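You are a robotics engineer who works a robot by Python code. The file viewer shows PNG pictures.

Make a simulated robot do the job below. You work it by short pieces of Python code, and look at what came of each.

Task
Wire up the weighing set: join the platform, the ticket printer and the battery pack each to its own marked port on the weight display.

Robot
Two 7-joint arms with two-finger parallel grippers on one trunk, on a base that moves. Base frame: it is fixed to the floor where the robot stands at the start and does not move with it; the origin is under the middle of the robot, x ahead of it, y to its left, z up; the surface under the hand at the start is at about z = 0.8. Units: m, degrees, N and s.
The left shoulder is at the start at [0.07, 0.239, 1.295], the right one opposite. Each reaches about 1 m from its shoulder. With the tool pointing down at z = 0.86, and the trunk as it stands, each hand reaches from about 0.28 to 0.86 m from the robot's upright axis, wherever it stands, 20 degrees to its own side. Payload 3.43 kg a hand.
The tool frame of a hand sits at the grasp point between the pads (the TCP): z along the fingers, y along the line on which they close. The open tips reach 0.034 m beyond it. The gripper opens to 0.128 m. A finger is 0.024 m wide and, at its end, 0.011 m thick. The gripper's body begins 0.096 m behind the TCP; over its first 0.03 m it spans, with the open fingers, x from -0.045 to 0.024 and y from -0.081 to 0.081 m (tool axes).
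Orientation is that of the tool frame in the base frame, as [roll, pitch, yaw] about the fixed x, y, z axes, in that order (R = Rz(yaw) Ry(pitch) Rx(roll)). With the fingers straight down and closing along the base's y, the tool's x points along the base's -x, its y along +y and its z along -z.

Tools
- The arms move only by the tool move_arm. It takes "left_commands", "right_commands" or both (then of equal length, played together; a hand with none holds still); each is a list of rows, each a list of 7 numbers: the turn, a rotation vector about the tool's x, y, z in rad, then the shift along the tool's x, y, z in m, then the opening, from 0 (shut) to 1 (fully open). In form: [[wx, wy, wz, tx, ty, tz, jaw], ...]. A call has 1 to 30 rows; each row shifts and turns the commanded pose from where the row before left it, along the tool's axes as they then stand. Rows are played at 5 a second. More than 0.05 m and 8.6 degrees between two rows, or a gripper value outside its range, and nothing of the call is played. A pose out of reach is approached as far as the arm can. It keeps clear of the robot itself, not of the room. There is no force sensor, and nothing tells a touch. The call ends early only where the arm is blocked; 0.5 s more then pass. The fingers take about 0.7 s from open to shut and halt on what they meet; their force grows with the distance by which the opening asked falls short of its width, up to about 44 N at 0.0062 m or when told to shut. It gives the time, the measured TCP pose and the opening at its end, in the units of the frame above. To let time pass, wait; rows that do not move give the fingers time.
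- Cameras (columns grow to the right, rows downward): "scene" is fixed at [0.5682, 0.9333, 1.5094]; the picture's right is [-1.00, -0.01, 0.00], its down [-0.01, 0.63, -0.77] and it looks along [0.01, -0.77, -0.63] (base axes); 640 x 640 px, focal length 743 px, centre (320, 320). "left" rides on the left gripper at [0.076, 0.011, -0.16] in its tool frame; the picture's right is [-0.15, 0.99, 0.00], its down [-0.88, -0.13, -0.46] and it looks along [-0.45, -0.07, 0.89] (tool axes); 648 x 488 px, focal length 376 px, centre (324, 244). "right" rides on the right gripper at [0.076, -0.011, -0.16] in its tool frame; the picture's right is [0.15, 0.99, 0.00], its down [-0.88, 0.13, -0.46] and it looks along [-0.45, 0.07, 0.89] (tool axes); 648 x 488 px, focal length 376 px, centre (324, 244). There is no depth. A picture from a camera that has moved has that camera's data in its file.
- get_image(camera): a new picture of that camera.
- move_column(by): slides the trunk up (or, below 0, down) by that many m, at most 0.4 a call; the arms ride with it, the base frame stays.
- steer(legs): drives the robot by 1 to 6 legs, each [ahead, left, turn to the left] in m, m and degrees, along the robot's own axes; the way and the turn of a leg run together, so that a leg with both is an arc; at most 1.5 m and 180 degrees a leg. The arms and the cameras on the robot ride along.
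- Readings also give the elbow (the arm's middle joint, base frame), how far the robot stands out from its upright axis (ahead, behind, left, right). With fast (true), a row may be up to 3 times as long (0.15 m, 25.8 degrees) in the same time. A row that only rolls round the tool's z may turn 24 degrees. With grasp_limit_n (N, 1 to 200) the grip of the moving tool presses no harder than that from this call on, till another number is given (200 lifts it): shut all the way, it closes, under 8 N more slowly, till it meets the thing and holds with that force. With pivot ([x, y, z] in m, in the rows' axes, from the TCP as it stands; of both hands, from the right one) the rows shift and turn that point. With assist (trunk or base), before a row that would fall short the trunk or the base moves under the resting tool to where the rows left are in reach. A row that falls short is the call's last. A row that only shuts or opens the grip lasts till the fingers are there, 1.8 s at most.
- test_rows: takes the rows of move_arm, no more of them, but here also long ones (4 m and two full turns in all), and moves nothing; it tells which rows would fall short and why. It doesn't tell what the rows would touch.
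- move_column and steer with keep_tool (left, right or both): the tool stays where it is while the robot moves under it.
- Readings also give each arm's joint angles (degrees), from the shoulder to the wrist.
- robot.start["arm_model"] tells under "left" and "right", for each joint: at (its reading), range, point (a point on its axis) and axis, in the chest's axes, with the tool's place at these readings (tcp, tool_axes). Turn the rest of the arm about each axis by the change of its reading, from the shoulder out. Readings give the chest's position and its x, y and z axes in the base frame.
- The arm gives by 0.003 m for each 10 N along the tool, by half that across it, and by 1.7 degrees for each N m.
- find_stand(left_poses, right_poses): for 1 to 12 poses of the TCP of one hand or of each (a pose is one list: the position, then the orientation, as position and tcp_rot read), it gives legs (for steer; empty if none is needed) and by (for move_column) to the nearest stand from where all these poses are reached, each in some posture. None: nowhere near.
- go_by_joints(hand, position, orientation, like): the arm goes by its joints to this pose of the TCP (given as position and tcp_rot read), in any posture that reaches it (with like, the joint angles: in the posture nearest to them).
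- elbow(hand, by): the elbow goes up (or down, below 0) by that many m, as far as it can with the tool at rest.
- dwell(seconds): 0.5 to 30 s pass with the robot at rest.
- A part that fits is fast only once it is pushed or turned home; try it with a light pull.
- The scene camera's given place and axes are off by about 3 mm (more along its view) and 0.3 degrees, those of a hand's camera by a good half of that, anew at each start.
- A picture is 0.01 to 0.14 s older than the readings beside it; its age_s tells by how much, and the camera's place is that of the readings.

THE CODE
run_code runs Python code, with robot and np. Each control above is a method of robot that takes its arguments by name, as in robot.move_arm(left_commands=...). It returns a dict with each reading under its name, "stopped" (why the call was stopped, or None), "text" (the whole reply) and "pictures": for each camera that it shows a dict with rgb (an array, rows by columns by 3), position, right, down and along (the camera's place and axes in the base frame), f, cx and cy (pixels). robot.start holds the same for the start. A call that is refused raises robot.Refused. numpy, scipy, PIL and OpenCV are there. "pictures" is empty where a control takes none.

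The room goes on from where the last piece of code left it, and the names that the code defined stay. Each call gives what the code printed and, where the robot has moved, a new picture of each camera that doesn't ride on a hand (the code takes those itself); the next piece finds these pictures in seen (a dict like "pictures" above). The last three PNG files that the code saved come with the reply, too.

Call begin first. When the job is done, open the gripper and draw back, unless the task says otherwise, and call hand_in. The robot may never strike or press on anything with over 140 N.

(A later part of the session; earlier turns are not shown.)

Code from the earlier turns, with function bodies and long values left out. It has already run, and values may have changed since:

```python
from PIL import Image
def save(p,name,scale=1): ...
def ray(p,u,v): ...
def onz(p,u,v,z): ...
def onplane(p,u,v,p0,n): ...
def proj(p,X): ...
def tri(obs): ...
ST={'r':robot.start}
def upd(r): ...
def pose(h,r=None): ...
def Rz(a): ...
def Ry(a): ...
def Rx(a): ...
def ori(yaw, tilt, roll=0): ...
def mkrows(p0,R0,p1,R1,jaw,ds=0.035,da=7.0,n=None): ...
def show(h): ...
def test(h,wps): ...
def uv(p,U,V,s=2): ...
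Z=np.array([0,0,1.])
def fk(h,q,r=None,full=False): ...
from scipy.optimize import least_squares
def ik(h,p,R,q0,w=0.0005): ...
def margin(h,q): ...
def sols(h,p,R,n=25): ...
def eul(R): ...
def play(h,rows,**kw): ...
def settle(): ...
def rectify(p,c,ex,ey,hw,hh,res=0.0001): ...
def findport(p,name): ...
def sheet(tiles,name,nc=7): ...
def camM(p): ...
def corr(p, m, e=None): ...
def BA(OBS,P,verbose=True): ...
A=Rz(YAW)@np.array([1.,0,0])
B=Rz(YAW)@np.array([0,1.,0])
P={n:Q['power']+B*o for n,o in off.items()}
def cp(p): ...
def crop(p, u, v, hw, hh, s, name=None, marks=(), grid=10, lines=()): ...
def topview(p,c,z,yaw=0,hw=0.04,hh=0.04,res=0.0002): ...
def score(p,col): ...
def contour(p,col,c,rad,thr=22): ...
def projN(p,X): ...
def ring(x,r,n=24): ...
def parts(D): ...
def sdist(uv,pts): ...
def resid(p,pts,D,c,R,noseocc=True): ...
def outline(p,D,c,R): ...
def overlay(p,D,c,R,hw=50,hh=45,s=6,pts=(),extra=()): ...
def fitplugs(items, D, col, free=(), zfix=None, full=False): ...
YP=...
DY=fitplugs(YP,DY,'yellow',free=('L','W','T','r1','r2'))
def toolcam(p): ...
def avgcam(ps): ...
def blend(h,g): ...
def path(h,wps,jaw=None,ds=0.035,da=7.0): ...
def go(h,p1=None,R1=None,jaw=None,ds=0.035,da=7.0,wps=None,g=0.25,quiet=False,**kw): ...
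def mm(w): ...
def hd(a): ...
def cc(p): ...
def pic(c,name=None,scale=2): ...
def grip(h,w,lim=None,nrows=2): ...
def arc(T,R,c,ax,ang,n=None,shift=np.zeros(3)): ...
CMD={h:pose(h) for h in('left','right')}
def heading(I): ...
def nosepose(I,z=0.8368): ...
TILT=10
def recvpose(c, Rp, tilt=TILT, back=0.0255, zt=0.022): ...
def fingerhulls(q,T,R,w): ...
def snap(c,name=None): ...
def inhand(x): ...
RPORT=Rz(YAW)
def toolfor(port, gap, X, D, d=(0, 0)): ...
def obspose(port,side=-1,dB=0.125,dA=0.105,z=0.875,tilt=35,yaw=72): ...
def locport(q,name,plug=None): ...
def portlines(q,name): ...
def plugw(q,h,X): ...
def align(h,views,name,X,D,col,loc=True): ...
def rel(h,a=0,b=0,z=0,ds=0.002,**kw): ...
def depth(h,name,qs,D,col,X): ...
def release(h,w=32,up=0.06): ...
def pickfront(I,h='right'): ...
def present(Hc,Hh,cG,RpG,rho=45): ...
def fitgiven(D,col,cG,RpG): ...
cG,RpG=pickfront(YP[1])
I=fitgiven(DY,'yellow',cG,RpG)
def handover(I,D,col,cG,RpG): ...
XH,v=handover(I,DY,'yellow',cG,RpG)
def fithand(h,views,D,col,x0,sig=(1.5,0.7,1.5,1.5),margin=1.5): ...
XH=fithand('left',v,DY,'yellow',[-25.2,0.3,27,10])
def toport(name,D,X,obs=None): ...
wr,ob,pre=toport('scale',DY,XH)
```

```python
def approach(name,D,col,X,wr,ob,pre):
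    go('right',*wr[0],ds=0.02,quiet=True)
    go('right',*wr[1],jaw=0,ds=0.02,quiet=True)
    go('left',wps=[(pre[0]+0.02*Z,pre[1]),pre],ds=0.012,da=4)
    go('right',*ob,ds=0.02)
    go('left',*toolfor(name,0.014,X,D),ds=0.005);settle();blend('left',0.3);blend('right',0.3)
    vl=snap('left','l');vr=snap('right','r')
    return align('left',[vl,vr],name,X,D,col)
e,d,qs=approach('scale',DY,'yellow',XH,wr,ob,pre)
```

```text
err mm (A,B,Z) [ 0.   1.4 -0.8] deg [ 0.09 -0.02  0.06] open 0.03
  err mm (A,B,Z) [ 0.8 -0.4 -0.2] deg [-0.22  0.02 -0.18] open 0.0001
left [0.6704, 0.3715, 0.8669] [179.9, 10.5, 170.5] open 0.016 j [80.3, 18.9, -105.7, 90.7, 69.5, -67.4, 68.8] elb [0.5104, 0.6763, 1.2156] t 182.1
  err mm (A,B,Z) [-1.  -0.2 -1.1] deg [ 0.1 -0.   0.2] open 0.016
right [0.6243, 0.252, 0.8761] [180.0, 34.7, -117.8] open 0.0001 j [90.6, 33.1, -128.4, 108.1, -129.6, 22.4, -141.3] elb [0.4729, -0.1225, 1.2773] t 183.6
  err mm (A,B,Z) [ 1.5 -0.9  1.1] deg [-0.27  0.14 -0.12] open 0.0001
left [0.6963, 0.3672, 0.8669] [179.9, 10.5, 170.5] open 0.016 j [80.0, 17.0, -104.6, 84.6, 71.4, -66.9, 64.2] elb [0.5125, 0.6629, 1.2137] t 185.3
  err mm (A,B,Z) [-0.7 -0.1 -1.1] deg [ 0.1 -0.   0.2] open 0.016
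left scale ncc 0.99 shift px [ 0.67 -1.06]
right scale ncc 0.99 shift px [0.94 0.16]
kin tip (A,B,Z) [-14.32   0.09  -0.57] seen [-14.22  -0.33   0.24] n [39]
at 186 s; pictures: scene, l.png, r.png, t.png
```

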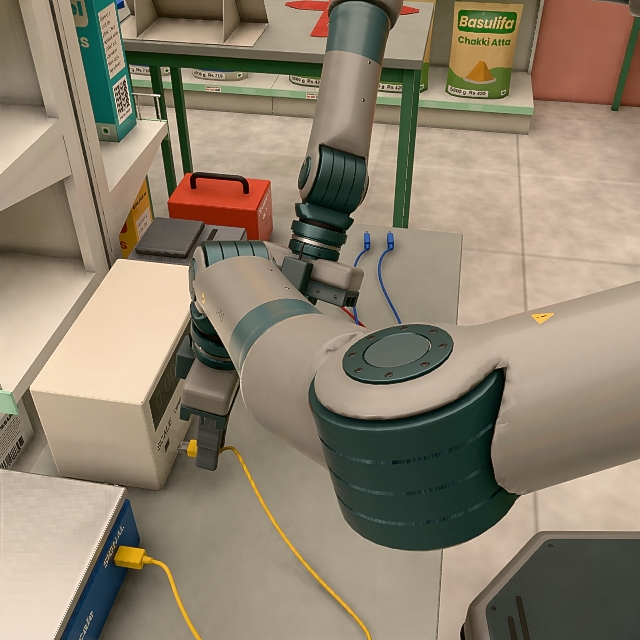

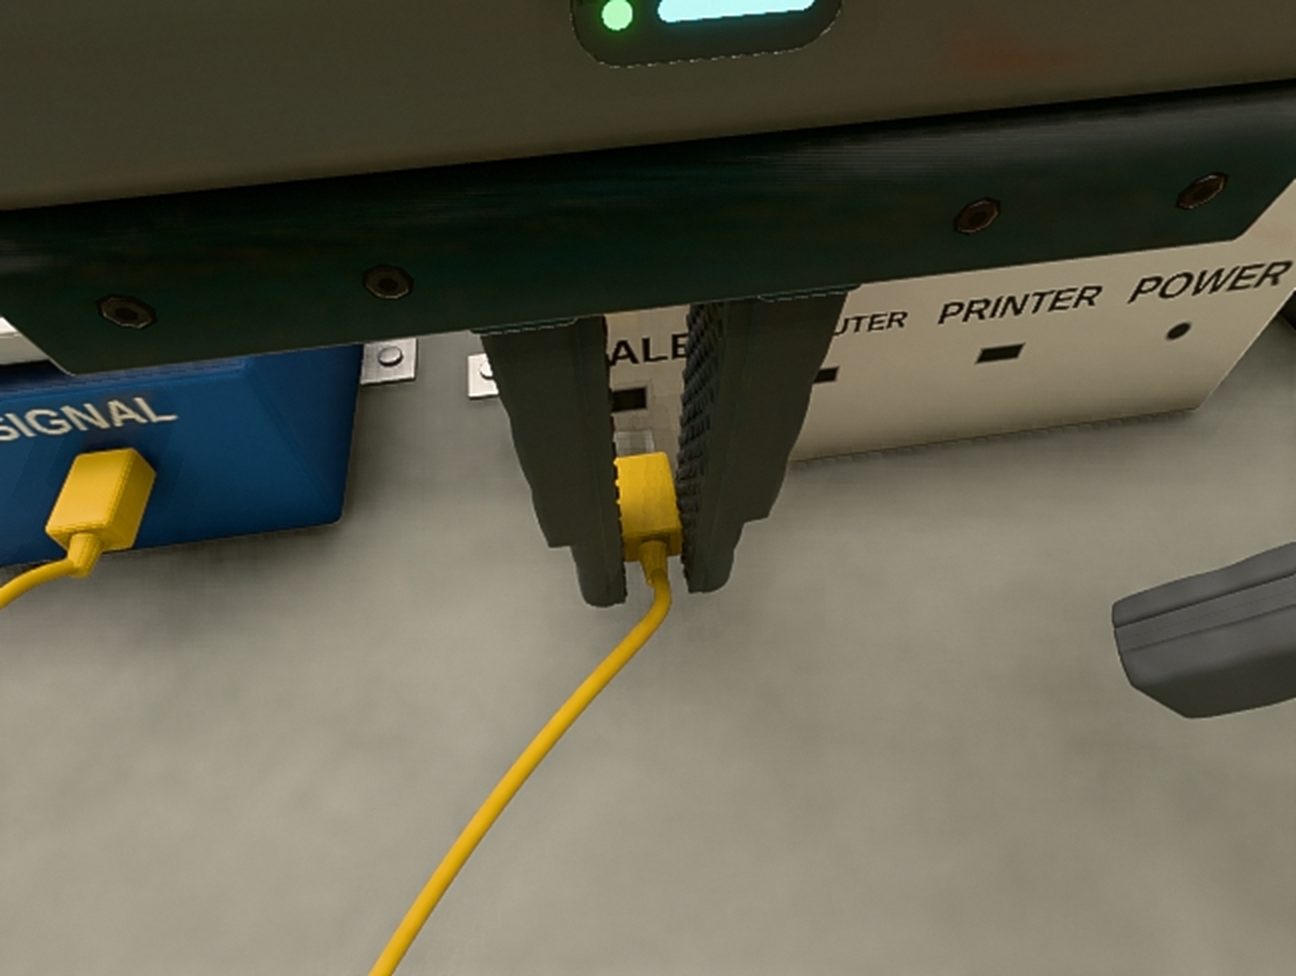

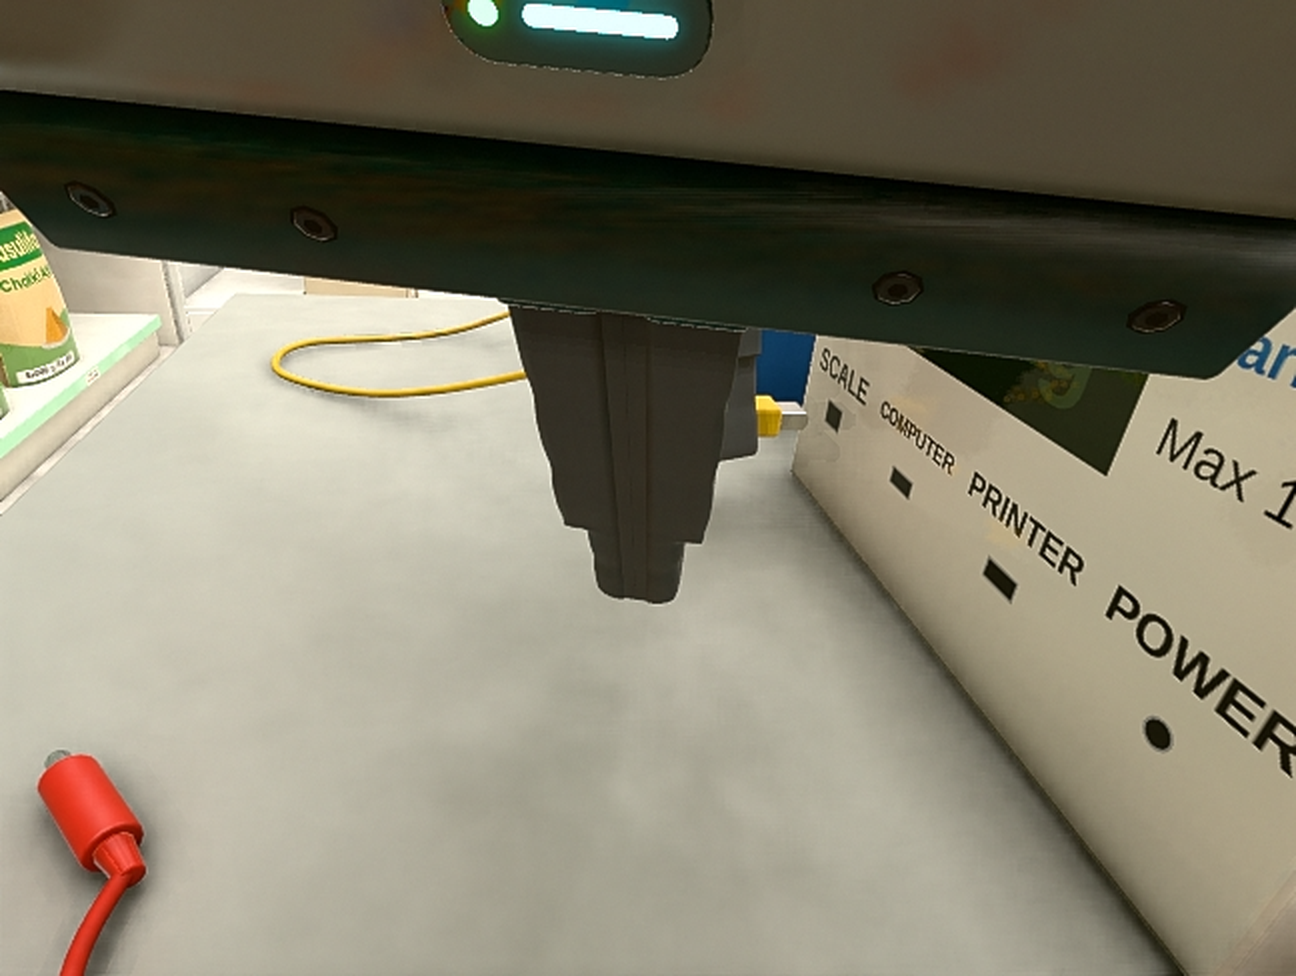

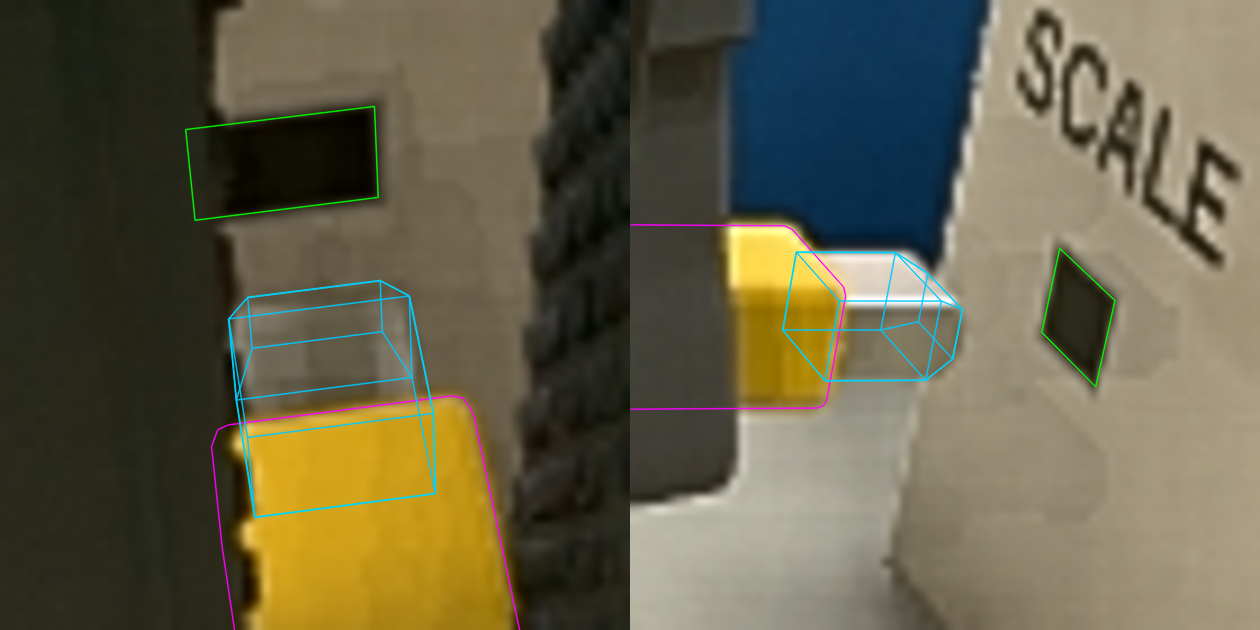

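```python
def insert(h,name,D,col,X,e,qs,over=3.0):
    rel(h,-e[0]-3,-e[1],-e[2],ds=0.003)
    rel(h,7,ds=0.001);k,t=depth(h,name,qs,D,col,X);tl=[t];kc=-D['nl']+4
    if k<kc-2: sheet(tl,'t',1);print('not entering');return
    for s in (-3-kc,3,over):
        rel(h,s,ds=0.001);kc+=s;k,t=depth(h,name,qs,D,col,X);tl.append(t)
        if k<kc-4.5: print('lagging');break
    sheet(tl,'t',len(tl))
insert('left','scale',DY,'yellow',XH,e,qs)
```

```text
err mm (A,B,Z) [-0.1 -1.2 -0.3] deg [ 0.05 -0.    0.1 ] open 0.016
  err mm (A,B,Z) [-0.5  0.4  0.6] deg [0.07 0.1  0.  ] open 0.016
body front to panel: cmd -9.1 seen -10.1
  err mm (A,B,Z) [-1.8  0.1  0.4] deg [-0.01  0.21 -0.11] open 0.016
body front to panel: cmd -3.1 seen -5.3
  err mm (A,B,Z) [-2.8 -0.4  0.9] deg [0.12 0.39 0.1 ] open 0.016
body front to panel: cmd -0.1 seen -3.7
  err mm (A,B,Z) [-2.2 -0.4  1.2] deg [0.12 0.39 0.  ] open 0.016
body front to panel: cmd 2.9 seen -0.4
at 192 s; pictures: scene, t.png
```

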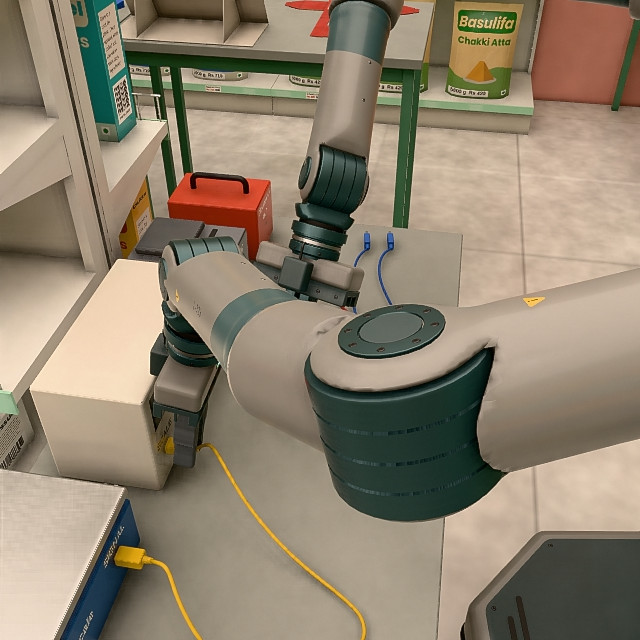

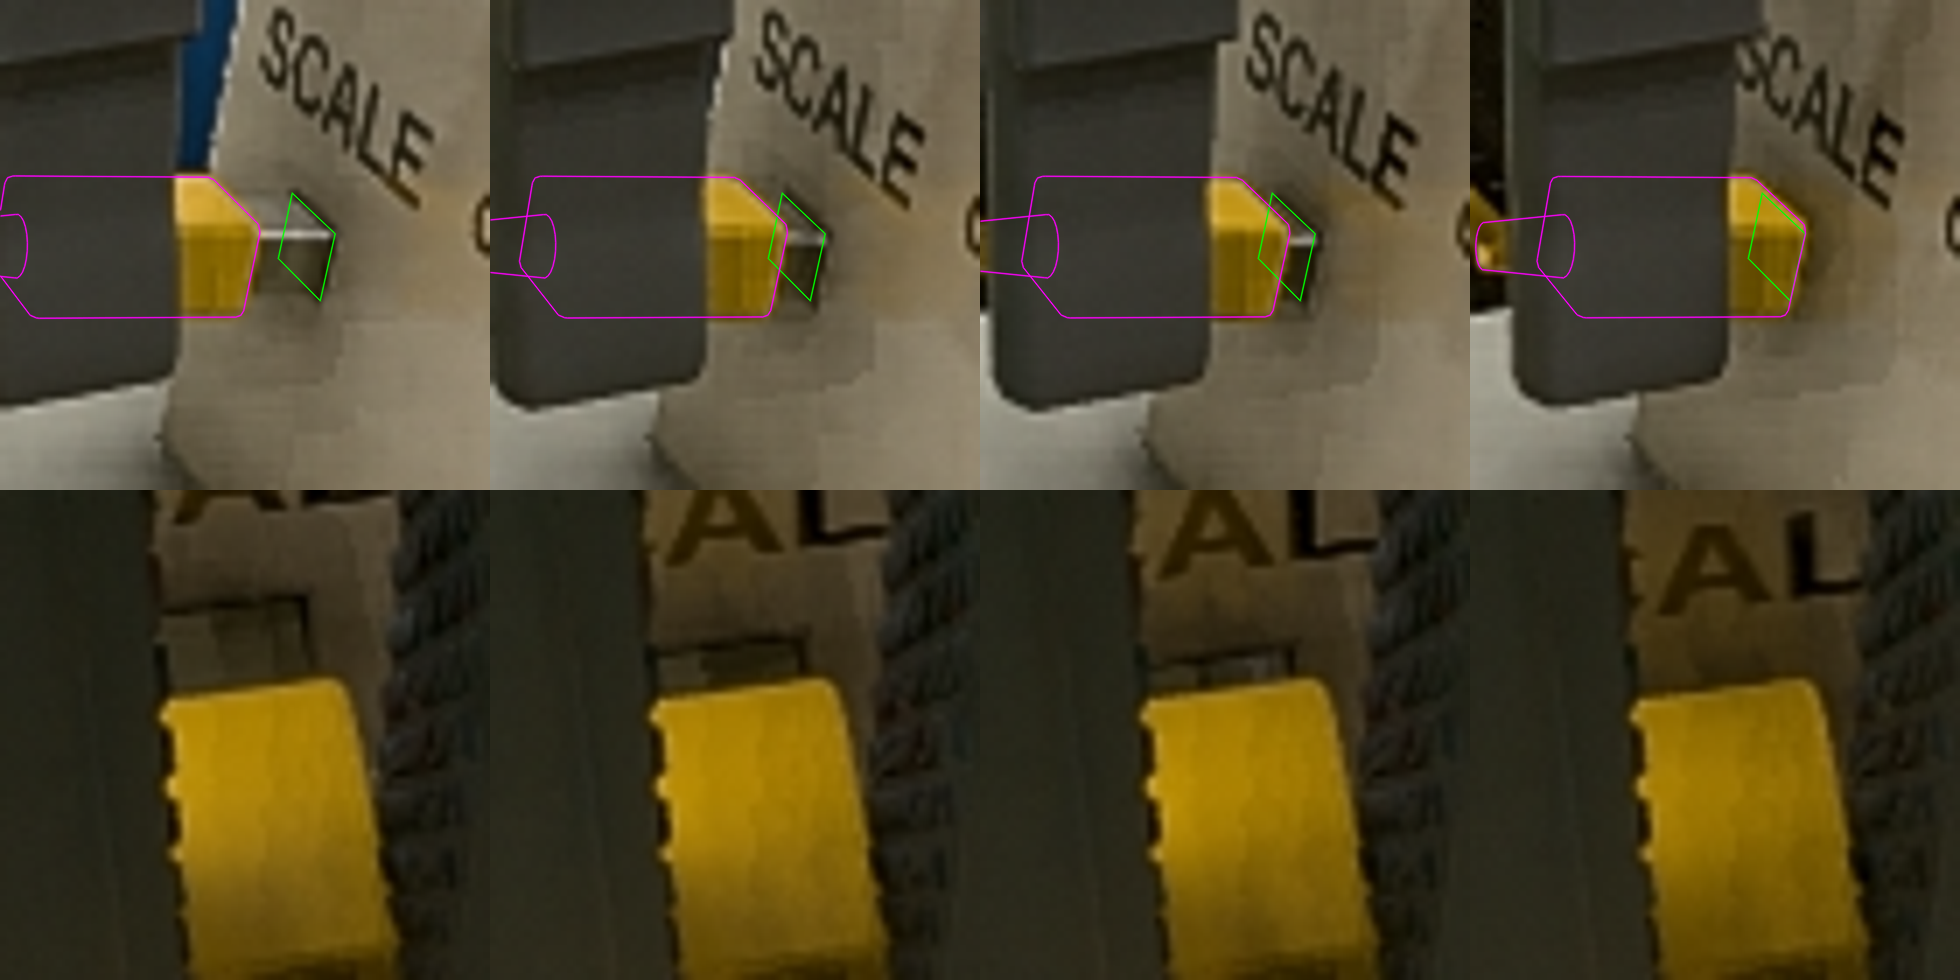

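```python
tl=[]
for s in(1.5,1.2,-4.0,-1.1):
    rel('left',s,ds=0.001);settle();k,t=depth('left','scale',qs,DY,'yellow',XH);tl.append(t)
sheet(tl,'t',len(tl))
```

```text
err mm (A,B,Z) [-3.2 -0.5  1.2] deg [0.12 0.39 0.1 ] open 0.016
body front to panel: cmd 4.4 seen 0.4
  err mm (A,B,Z) [-4.7 -1.6  0.7] deg [0.13 0.49 0.1 ] open 0.016
body front to panel: cmd 5.6 seen 0.6
  err mm (A,B,Z) [-0.8 -1.6  0.5] deg [0.1  0.29 0.1 ] open 0.016
body front to panel: cmd 1.6 seen 0.0
  err mm (A,B,Z) [ 0.3 -1.6  0.4] deg [ 0.05 -0.   -0.1 ] open 0.016
body front to panel: cmd 0.5 seen -0.3
at 197 s; pictures: scene, t.png
```

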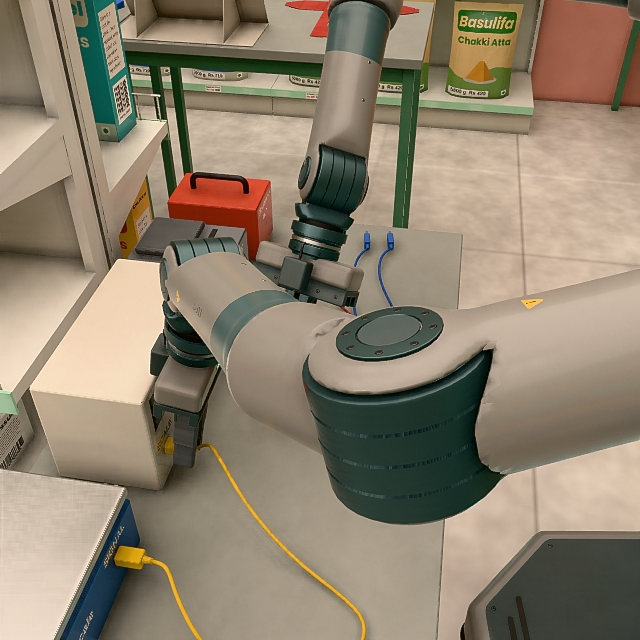

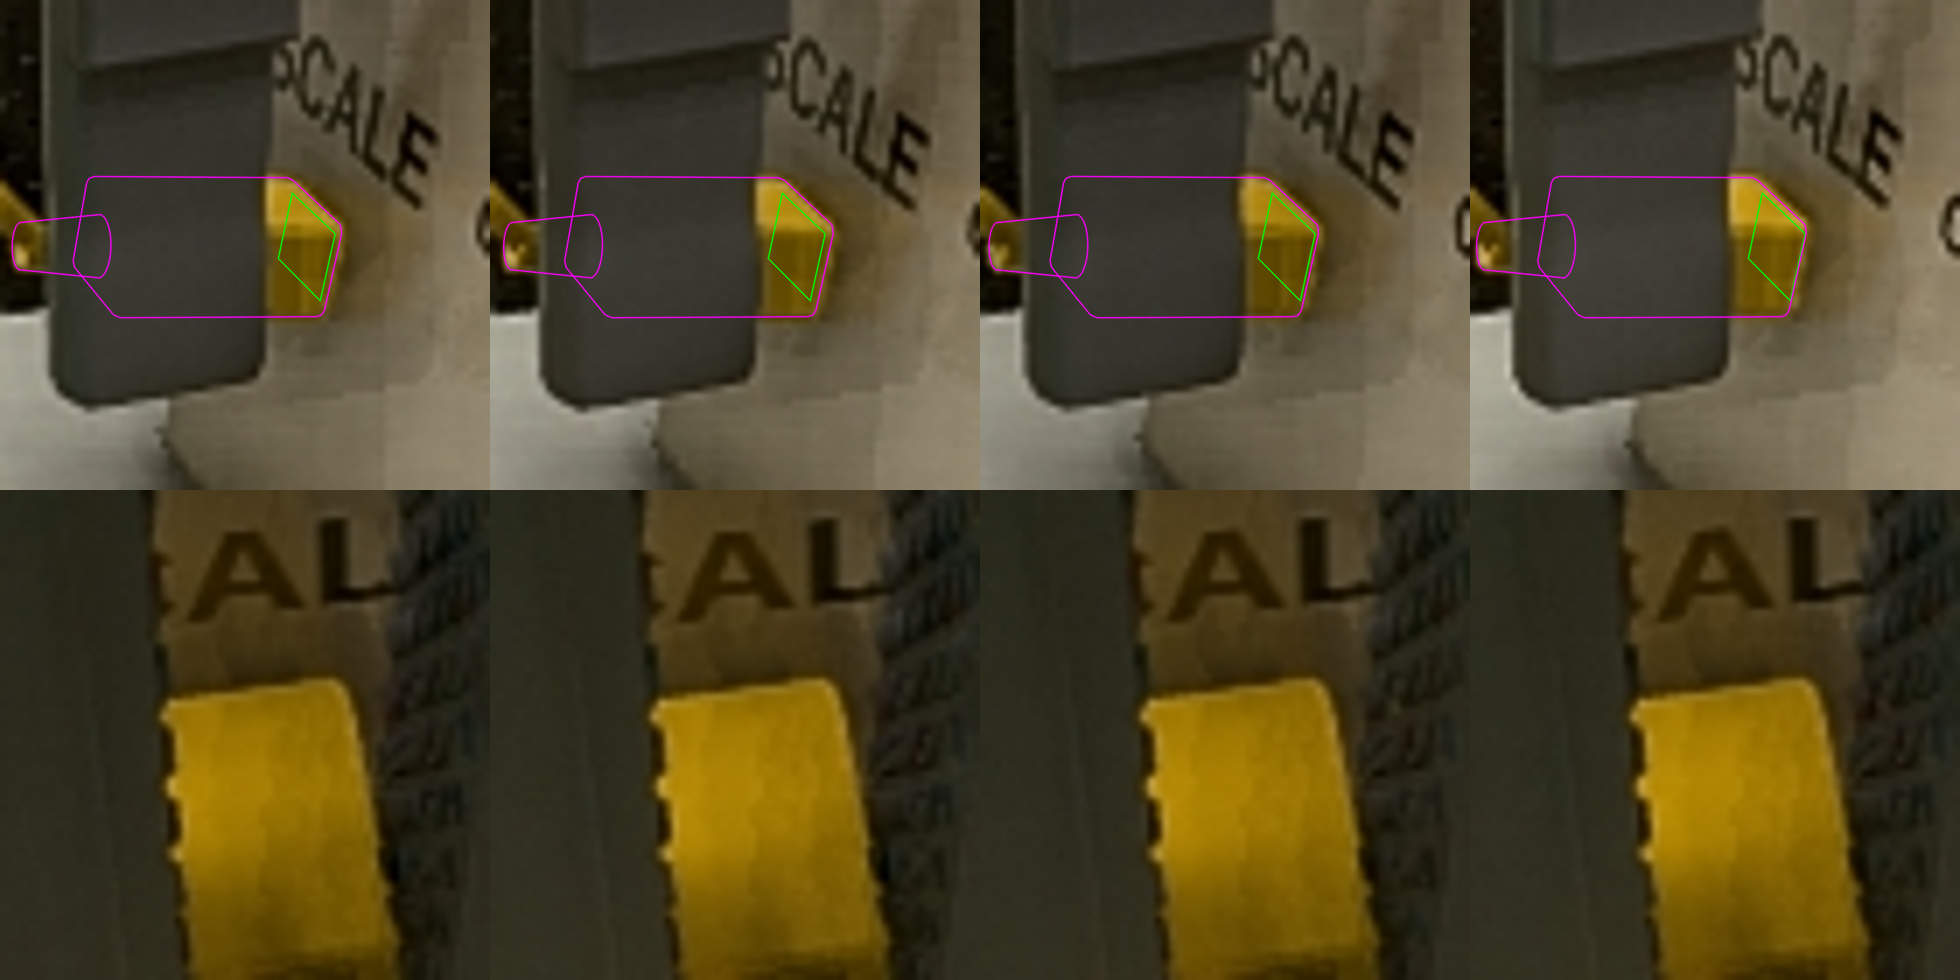

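```python
rel('left',-0.7,ds=0.001);settle();k,t=depth('left','scale',qs,DY,'yellow',XH)
rel('left',3.2,ds=0.001);rel('left',-1.4,ds=0.001)
release('left')
def seated(name,D,qs,o='right'):
    vr=snap(o);q0=[x for x in qs if x['cam']==o][0]
    q=dict(vr);q['cx'],q['cy']=q0['cx'],q0['cy'];u=proj(q,P[name]-A*0.015)
    return crop(q,u[0],u[1],45,35,7,grid=0,lines=[l for l in outline(q,D,P[name],RPORT) if l[2]==(255,0,255)])
a=seated('scale',DY,qs);vl=snap('left','l')
Image.fromarray(np.hstack([t[490:],a])).save('t.png')
```

```text
err mm (A,B,Z) [ 0.9 -1.5  0.4] deg [ 0.04 -0.1  -0.2 ] open 0.016
body front to panel: cmd -0.2 seen -0.9
  err mm (A,B,Z) [-2.1 -1.4  0.6] deg [-0.09  0.33 -0.23] open 0.016
  err mm (A,B,Z) [-0.7 -1.5  0.6] deg [-0.01  0.21 -0.11] open 0.016
opening 0.0316
left [0.7106, 0.3652, 0.9266] [179.8, 10.7, 170.3] open 0.0316 j [84.2, 17.4, -102.3, 85.4, 75.4, -70.4, 62.4] elb [0.5146, 0.6685, 1.2489] t 202.6
  err mm (A,B,Z) [ 0.1  0.  -0.6] deg [ 0.12 -0.22 -0.08] open 0.0316
at 203 s; pictures: scene, l.png, t.png
```

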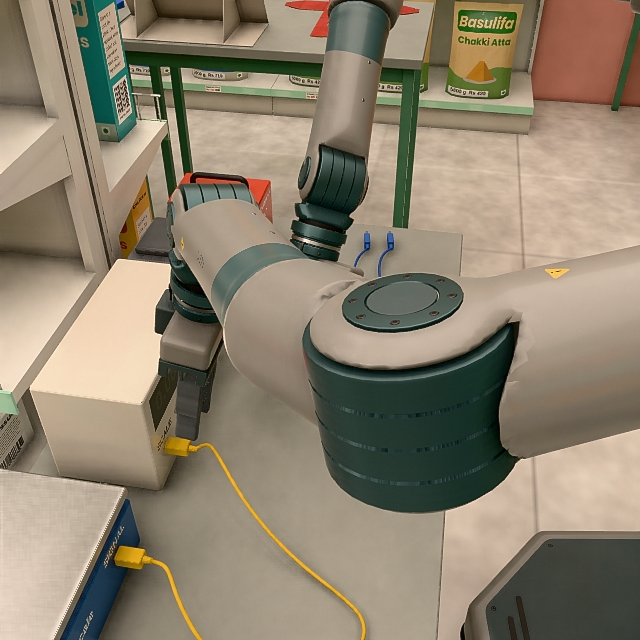

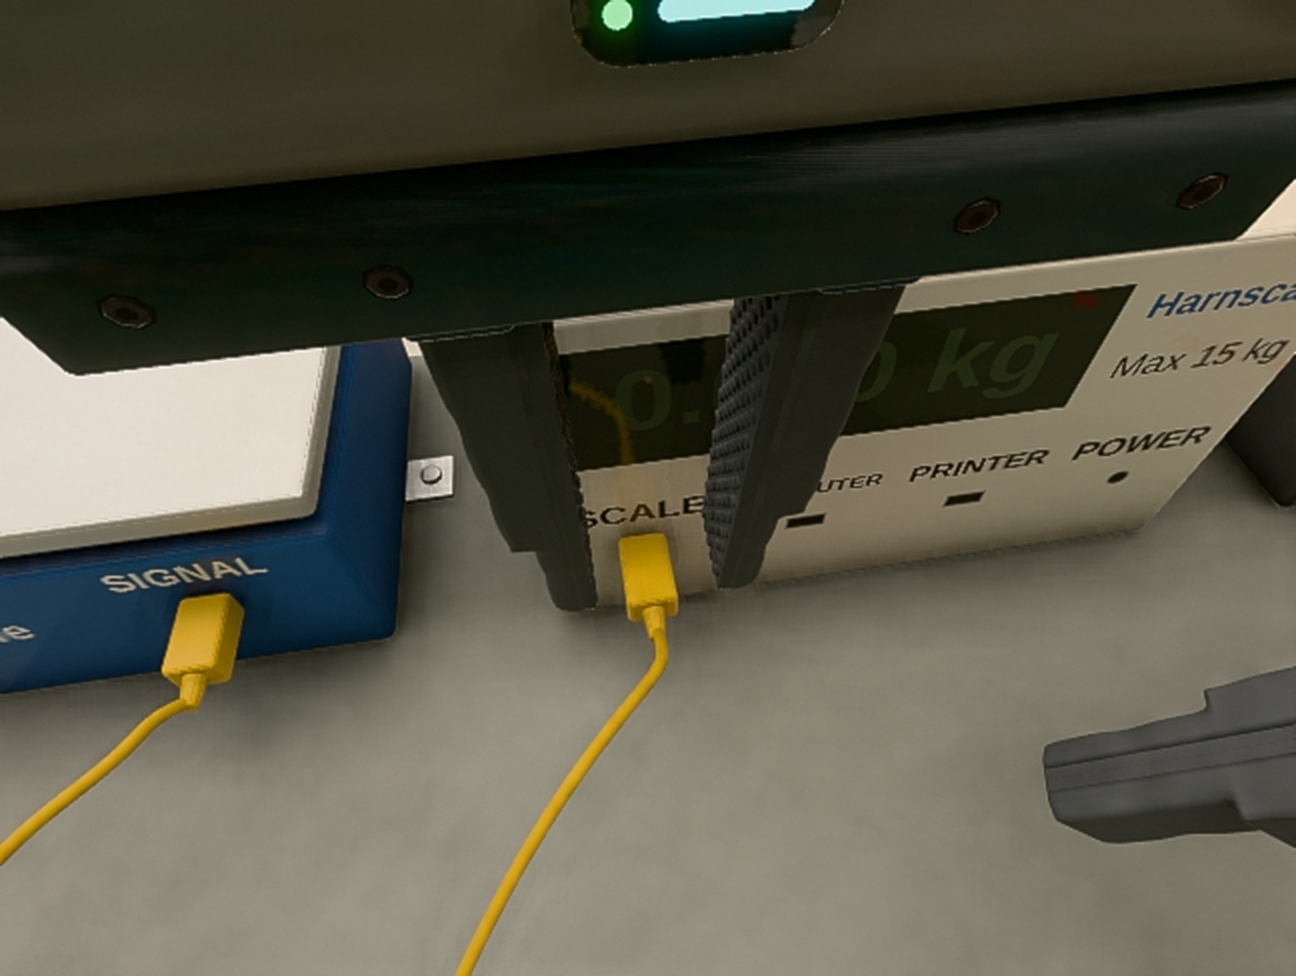

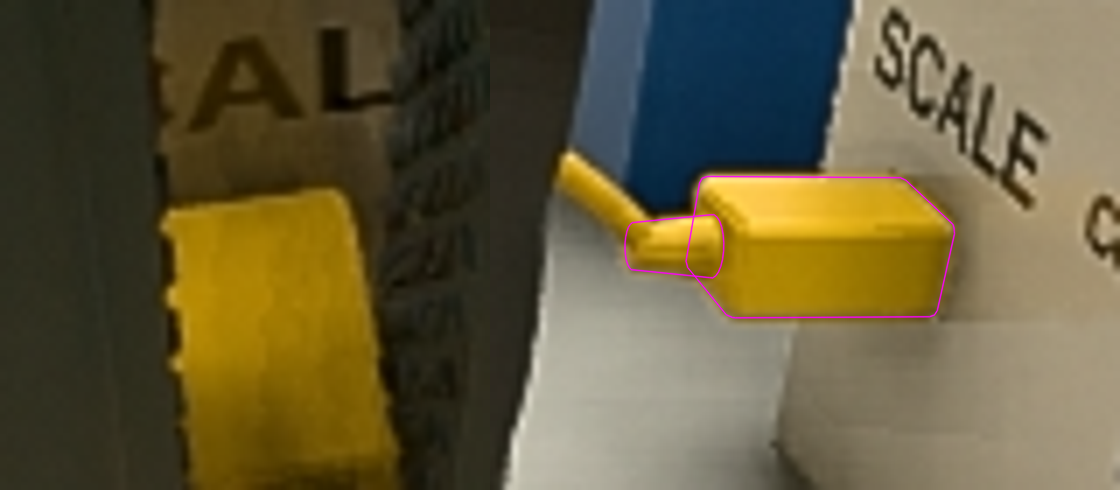

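```python
go('left',wps=[(CMD['left'][0]-0.06*A+0.05*Z,None),([0.56,0.60,1.0],ori(0,5))])
go('right',wps=[(CMD['right'][0]+0.06*Z-0.04*A-0.03*B,ori(45,15)),([0.54,0.15,1.0],ori(0,0))])
r=upd(robot.steer(legs=[[-0.025,-0.285,0]]));print(r['text'])
CMD={h:pose(h) for h in('left','right')}
DR=dict(round=True,L=27,W=14,T=14,r1=3.8,r2=2.8,lr=10,nl=12,nw=5.5,nt=5.5,ch=1.5,cl=3)
vl=snap('left','l')
```

```text
left [0.5606, 0.6039, 1.0009] [180.0, 5.1, 179.9] open 0.0316 j [95.3, 53.9, -105.0, 121.7, 81.9, -77.2, 68.6] elb [0.3778, 0.8986, 1.3015] t 205.7
  err mm (A,B,Z) [-0.1  3.9  0.9] deg [-0.  -0.1 -0.1] open 0.0316
right [0.5394, 0.1514, 1.001] [-179.9, 0.4, 180.0] open 0.0001 j [108.4, 35.9, -123.9, 121.1, -89.0, 62.9, -99.3] elb [0.4521, -0.1396, 1.388] t 209.3
  err mm (A,B,Z) [-0.8  1.3  1. ] deg [-0.1 -0.4 -0. ] open 0.0001
clock: 211.8
left_position: [0.5346, 0.3157, 1.0011]
left_tcp_rot: [-179.9, 5.2, 179.9]
left_opening: 0.0316
left_joint angles: [95.1, 53.5, -106.1, 121.4, 81.1, -76.1, 69.0]
left_elbow: [0.3541, 0.6087, 1.3102]
right_position: [0.5131, -0.1347, 0.9994]
right_tcp_rot: [180.0, 0.4, 179.9]
right_opening: 0.0001
right_joint angles: [108.4, 35.9, -123.9, 121.2, -89.1, 62.9, -99.2]
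right_elbow: [0.4244, -0.4245, 1.3902]
trunk travel left (down, up): [-0.774, 0.166]
robot x, y, heading: [0.0049, 0.0396, -0.1]
stands out: [0.566, 0.299, 0.641, 0.552]
chest position: [0.0095, 0.0444, 1.2934]
chest axes: [[1.0, -0.0021, -0.004], [0.0021, 1.0, 0.0002], [0.004, -0.0003, 1.0]]
at 212 s; pictures: scene, l.png
```

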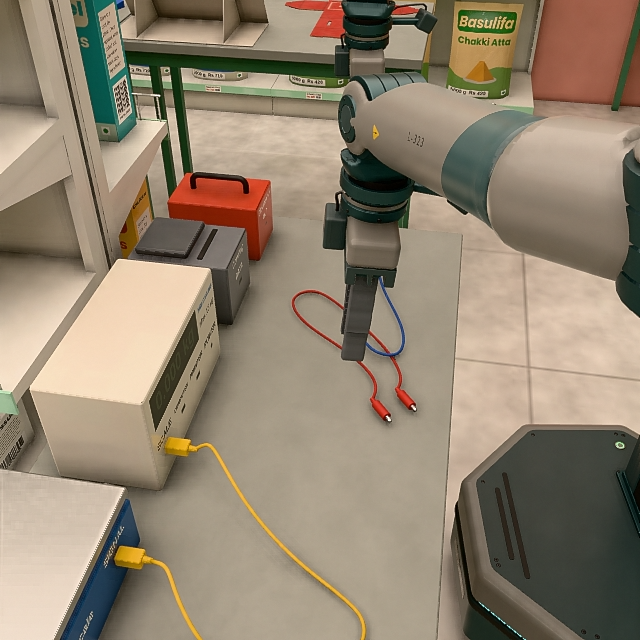

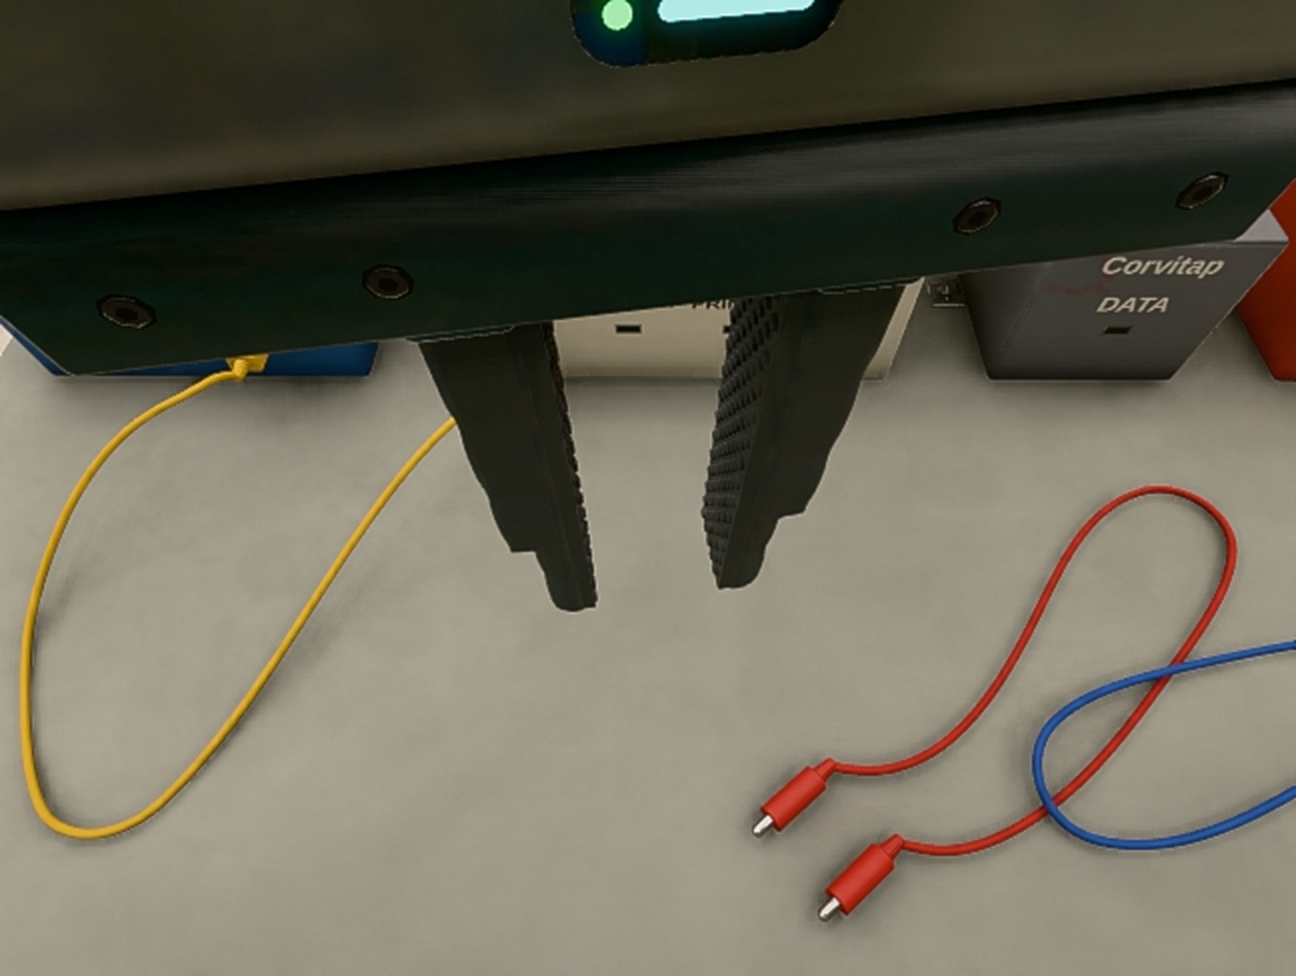

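```python
vred=[vl,YP[1]['views'][0]]
RP=[]
for (U,V),(U2,V2) in(((769,818),(818,772)),((838,903),(886,852))):
    c=onz(*uv(vl,U,V),0.807);b=onz(*uv(vl,U2,V2),0.807);RP.append(dict(c=c,R=Rz(np.degrees(np.arctan2((c-b)[1],(c-b)[0]))),views=vred))
DR=fitplugs(RP,DR,'red',free=('L','W','r1','r2'),zfix=0.807)
sheet([overlay(q,DR,I['c'],I['R']) for I in RP for q in vred],'t',2)
for h in('left','right'):
    print(h);sols(h,RP[0]['c']-0.02*RP[0]['R'][:,0]+0.03*Z,ori(heading(RP[0]),5),30)
```

```text
rms 0.37 {'L': np.float64(27.92), 'W': np.float64(11.78), 'r1': np.float64(2.98), 'r2': np.float64(3.77)}
[0.4888 0.2737 0.8068] heading 119.16 elev 0.04 roll 0.0
[0.4547 0.2544 0.8067] heading 119.1 elev 0.07 roll 0.02
left
27 [  60.   42.  -86.  112. -116.   88.   10.] [0.37 0.54 1.13]
18 [  50.   40.  -72.  112. -121.   97.    5.] [0.35 0.54 1.08]
15 [  46.   39.  -66.  112. -123.  100.    3.] [0.34 0.53 1.06]
13 [  44.   39.  -64.  112. -124.  102.    2.] [0.33 0.53 1.05]
11 [  41.   37.  -60.  112. -126.  104.    0.] [0.32 0.52 1.04]
3 [  63.   42.  -91.  112.   65.  -85. -169.] [0.38 0.54 1.14]
0 [  55.   41.  -80.  112.   62.  -92. -172.] [0.36 0.54 1.1 ]
0 [  30.   30.  -43.  112.   44. -115.  171.] [0.29 0.48 0.98]
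0 [  30.   30.  -43.  112.   44. -115.  171.] [0.29 0.48 0.98]
0 [  30.   30.  -43.  112.   44. -115.  171.] [0.29 0.48 0.98]
right
13 [ 62. -10. -89.  74.  65. -84. -36.] [ 0.44 -0.09  1.1 ]
13 [ 60. -10. -87.  74.  63. -86. -37.] [ 0.44 -0.09  1.09]
13 [  60.  -10.  -86.   74. -118.   86.  143.] [ 0.44 -0.09  1.09]
13 [  60.  -10.  -86.   74. -118.   86.  143.] [ 0.44 -0.09  1.09]
13 [  59.  -10.  -84.   74. -120.   88.  142.] [ 0.43 -0.09  1.08]
13 [  59.  -10.  -84.   74. -120.   88.  142.] [ 0.43 -0.09  1.08]
13 [ 57. -10. -82.  74.  58. -89. -39.] [ 0.43 -0.09  1.07]
13 [ 57. -10. -82.  74.  58. -90. -39.] [ 0.43 -0.09  1.07]
13 [  70.  -10. -100.   74. -105.   75.  148.] [ 0.46 -0.09  1.14]
12 [  71.  -11. -101.   74. -104.   74.  148.] [ 0.46 -0.09  1.15]
at 212 s; pictures: t.png
```

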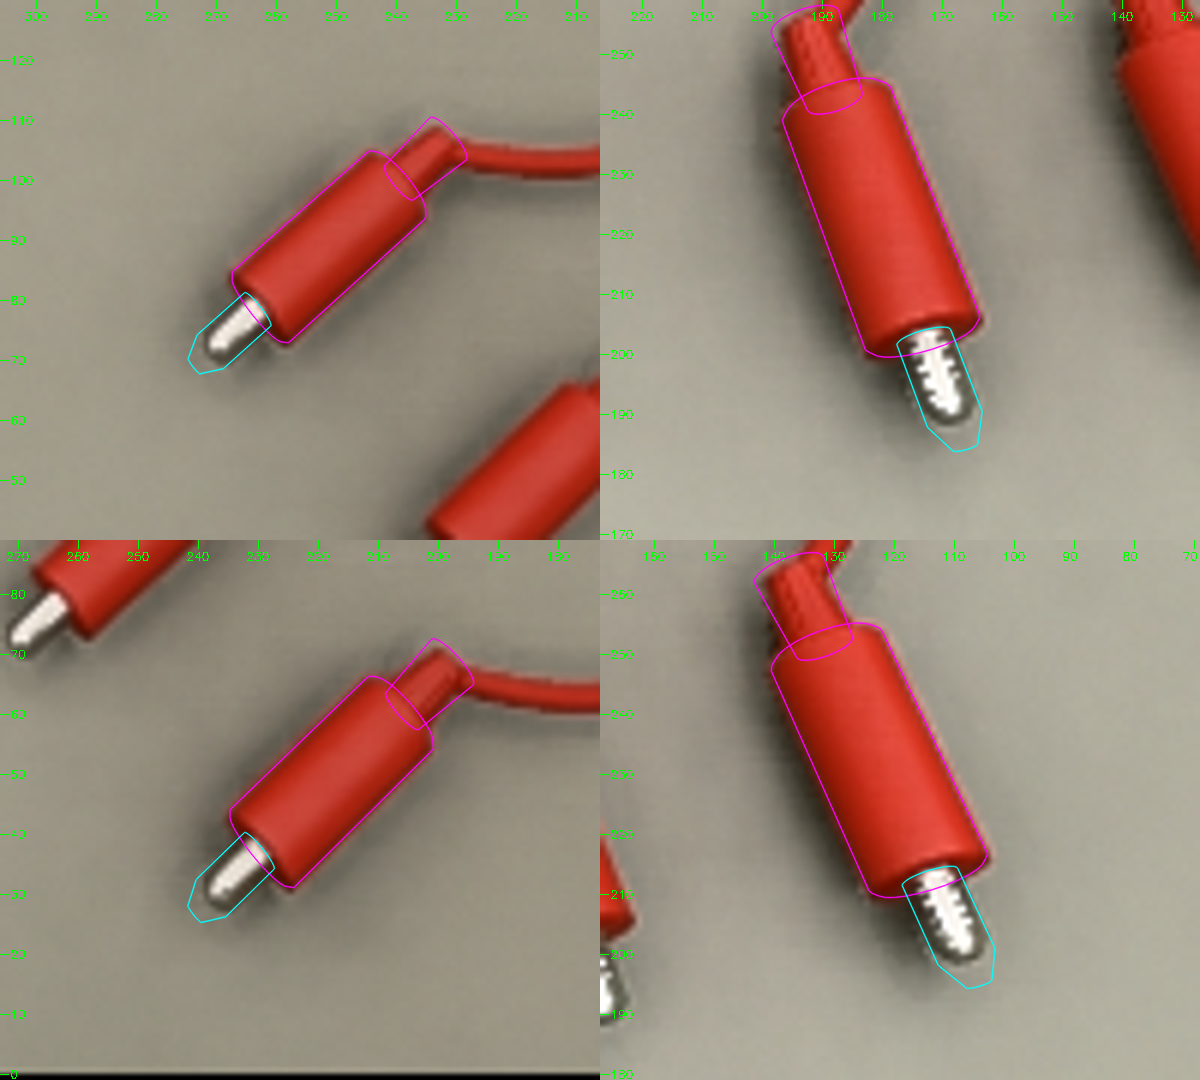

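```python
DR.update(L=27.5,W=11.9,T=11.9,r1=3.7,r2=2.7,nl=10,ch=1.6,cl=2.5)
go('left',[0.56,0.50,1.02],ori(-20,5))
r=upd(robot.elbow(hand='right',by=-0.13));show('right');blend('right',0.5)
q0=np.array(ST['r']['right_joint angles'])
tp=np.array([0.50,0.02,1.0]);tR=ori(100,0)
q,e=ik('right',tp,tR,[82,20,-92,110,80,-85,-20]);print(q,e)
for s in np.linspace(0,1,9):
    p,R,pts=fk('right',q0+(q-q0)*s,full=True);print(np.round(p,2),np.round(pts[3],2),np.round(pts[5],2),np.round(p+R@[0.076,0,-0.16],2))
```

```text
left [0.562, 0.5018, 1.0203] [-179.8, 4.8, 159.7] open 0.0316 j [95.5, 70.4, -103.6, 106.5, 88.0, -76.6, 16.1] elb [0.2498, 0.6778, 1.3062] t 213.6
  err mm (A,B,Z) [1.7 2.1 0.3] deg [-0.12  0.26 -0.32] open 0.0316
right [0.514, -0.133, 1.0015] [-179.9, 0.4, 179.9] open 0.0001 j [84.9, 42.0, -93.7, 120.9, -97.5, 85.7, -100.6] elb [0.4114, -0.4582, 1.2683] t 215.1
[ 83.0484  20.6562 -91.9467 113.1245  82.2822 -88.576   -7.427 ] 4.1022394270585795e-08
[ 0.51 -0.14  1.  ] [ 0.41 -0.46  1.27] [ 0.51 -0.14  1.24] [ 0.43 -0.14  1.16]
[ 0.45 -0.02  1.04] [ 0.42 -0.44  1.27] [ 0.51 -0.12  1.24] [ 0.42 -0.07  1.2 ]
[0.42 0.08 1.11] [ 0.43 -0.43  1.26] [ 0.51 -0.1   1.24] [ 0.44 -0.02  1.26]
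[0.46 0.15 1.19] [ 0.44 -0.41  1.26] [ 0.51 -0.08  1.24] [0.5  0.01 1.3 ]
[0.53 0.18 1.22] [ 0.45 -0.39  1.26] [ 0.51 -0.06  1.24] [0.56 0.02 1.29]
[0.6  0.17 1.19] [ 0.46 -0.37  1.26] [ 0.51 -0.04  1.24] [0.61 0.   1.25]
[0.63 0.14 1.11] [ 0.47 -0.36  1.25] [ 0.51 -0.02  1.24] [ 0.61 -0.02  1.19]
[0.59 0.09 1.03] [ 0.48 -0.34  1.25] [0.5  0.   1.24] [ 0.57 -0.04  1.16]
[0.5  0.02 1.  ] [ 0.48 -0.32  1.25] [0.5  0.02 1.24] [ 0.51 -0.05  1.16]
at 215 s; pictures: scene
```

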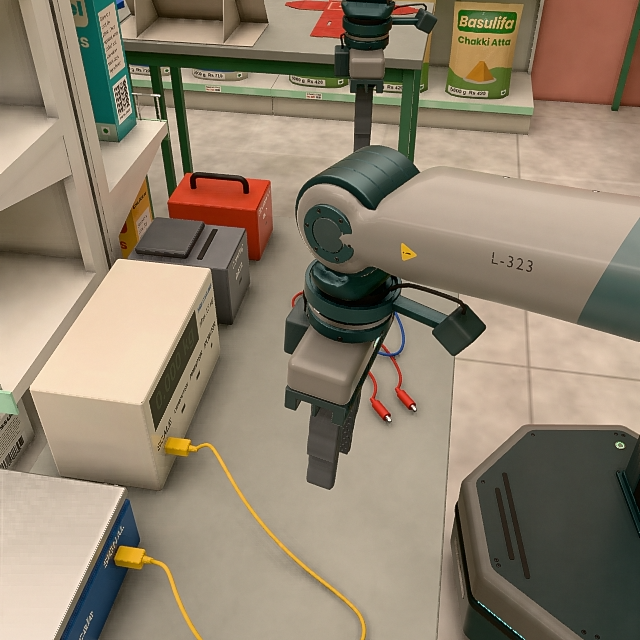

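```python
try:
    r=upd(robot.go_by_joints(hand='right',position=list(map(float,tp)),orientation=eul(tR),like=list(map(float,q))));show('right');print(r['stopped'])
    CMD['right']=pose('right')
except robot.Refused as ex: print('refused',ex)
RT_=3
def redpose(I,back=0.0185):
    H=heading(I);R=ori(H,RT_);T=I['c']-hd(H)*back-R[:,2]*0.0295;T[2]=0.8357;return T,R
T,R=redpose(RP[0]);Xr=np.r_[R.T@(RP[0]['c']-T)*1000,RT_];print(Xr)
test('right',[(T+0.03*Z,R),(T,R),([0.60,0.15,0.88],ori(50,3)),toolfor('out',0.04,Xr,DR),toolfor('out',-0.012,Xr,DR)])
```

```text
right [0.5, 0.0212, 1.0006] [179.9, -0.2, -79.8] open 0.0001 j [84.1, 20.9, -93.1, 114.2, 82.7, -87.6, -6.7] elb [0.4831, -0.3166, 1.2586] t 220.8
None
[-18.5042  -0.      29.905    3.    ]
every row is in reach
at 221 s; pictures: scene
```

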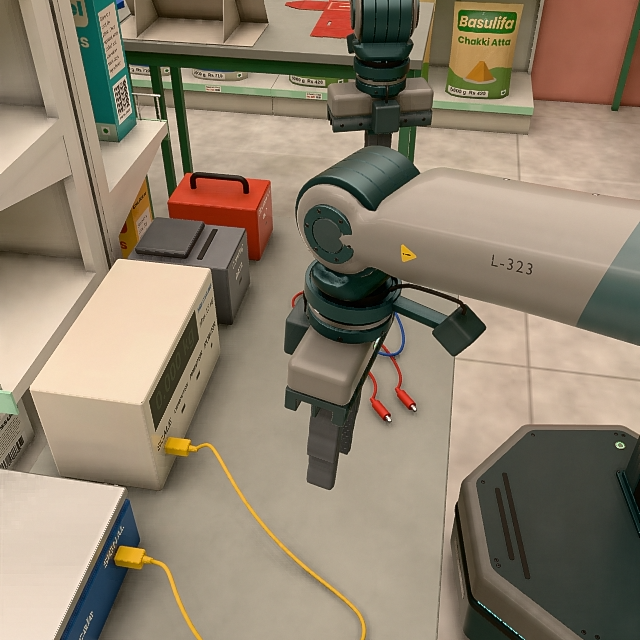

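```python
go('right',wps=[(T+0.09*Z,R),(T+0.03*Z,R)],jaw=mm(30));settle();blend('right',0.4)
q=snap('right','r')
for I in RP: I['views']=[q];I['c'][2]=0.806
fitplugs(RP,DR,'red',zfix=0.806);
sheet([overlay(q,DR,I['c'],I['R']) for I in RP],'t',2)
```

```text
right [0.4983, 0.2576, 0.8653] [-179.8, 3.1, -60.9] open 0.0299 j [72.2, -10.1, -99.2, 77.3, 75.2, -77.7, -29.2] elb [0.4695, -0.0881, 1.1653] t 223.4
  err mm (A,B,Z) [-0.5  1.3 -0.4] deg [ 0.18 -0.13 -0.07] open 0.0299
rms 0.26 {}
[0.4874 0.2748 0.8061] heading 119.44 elev 0.12 roll -0.03
[0.4535 0.2553 0.8059] heading 119.16 elev 0.0 roll 0.01
at 224 s; pictures: scene, r.png, t.png
```

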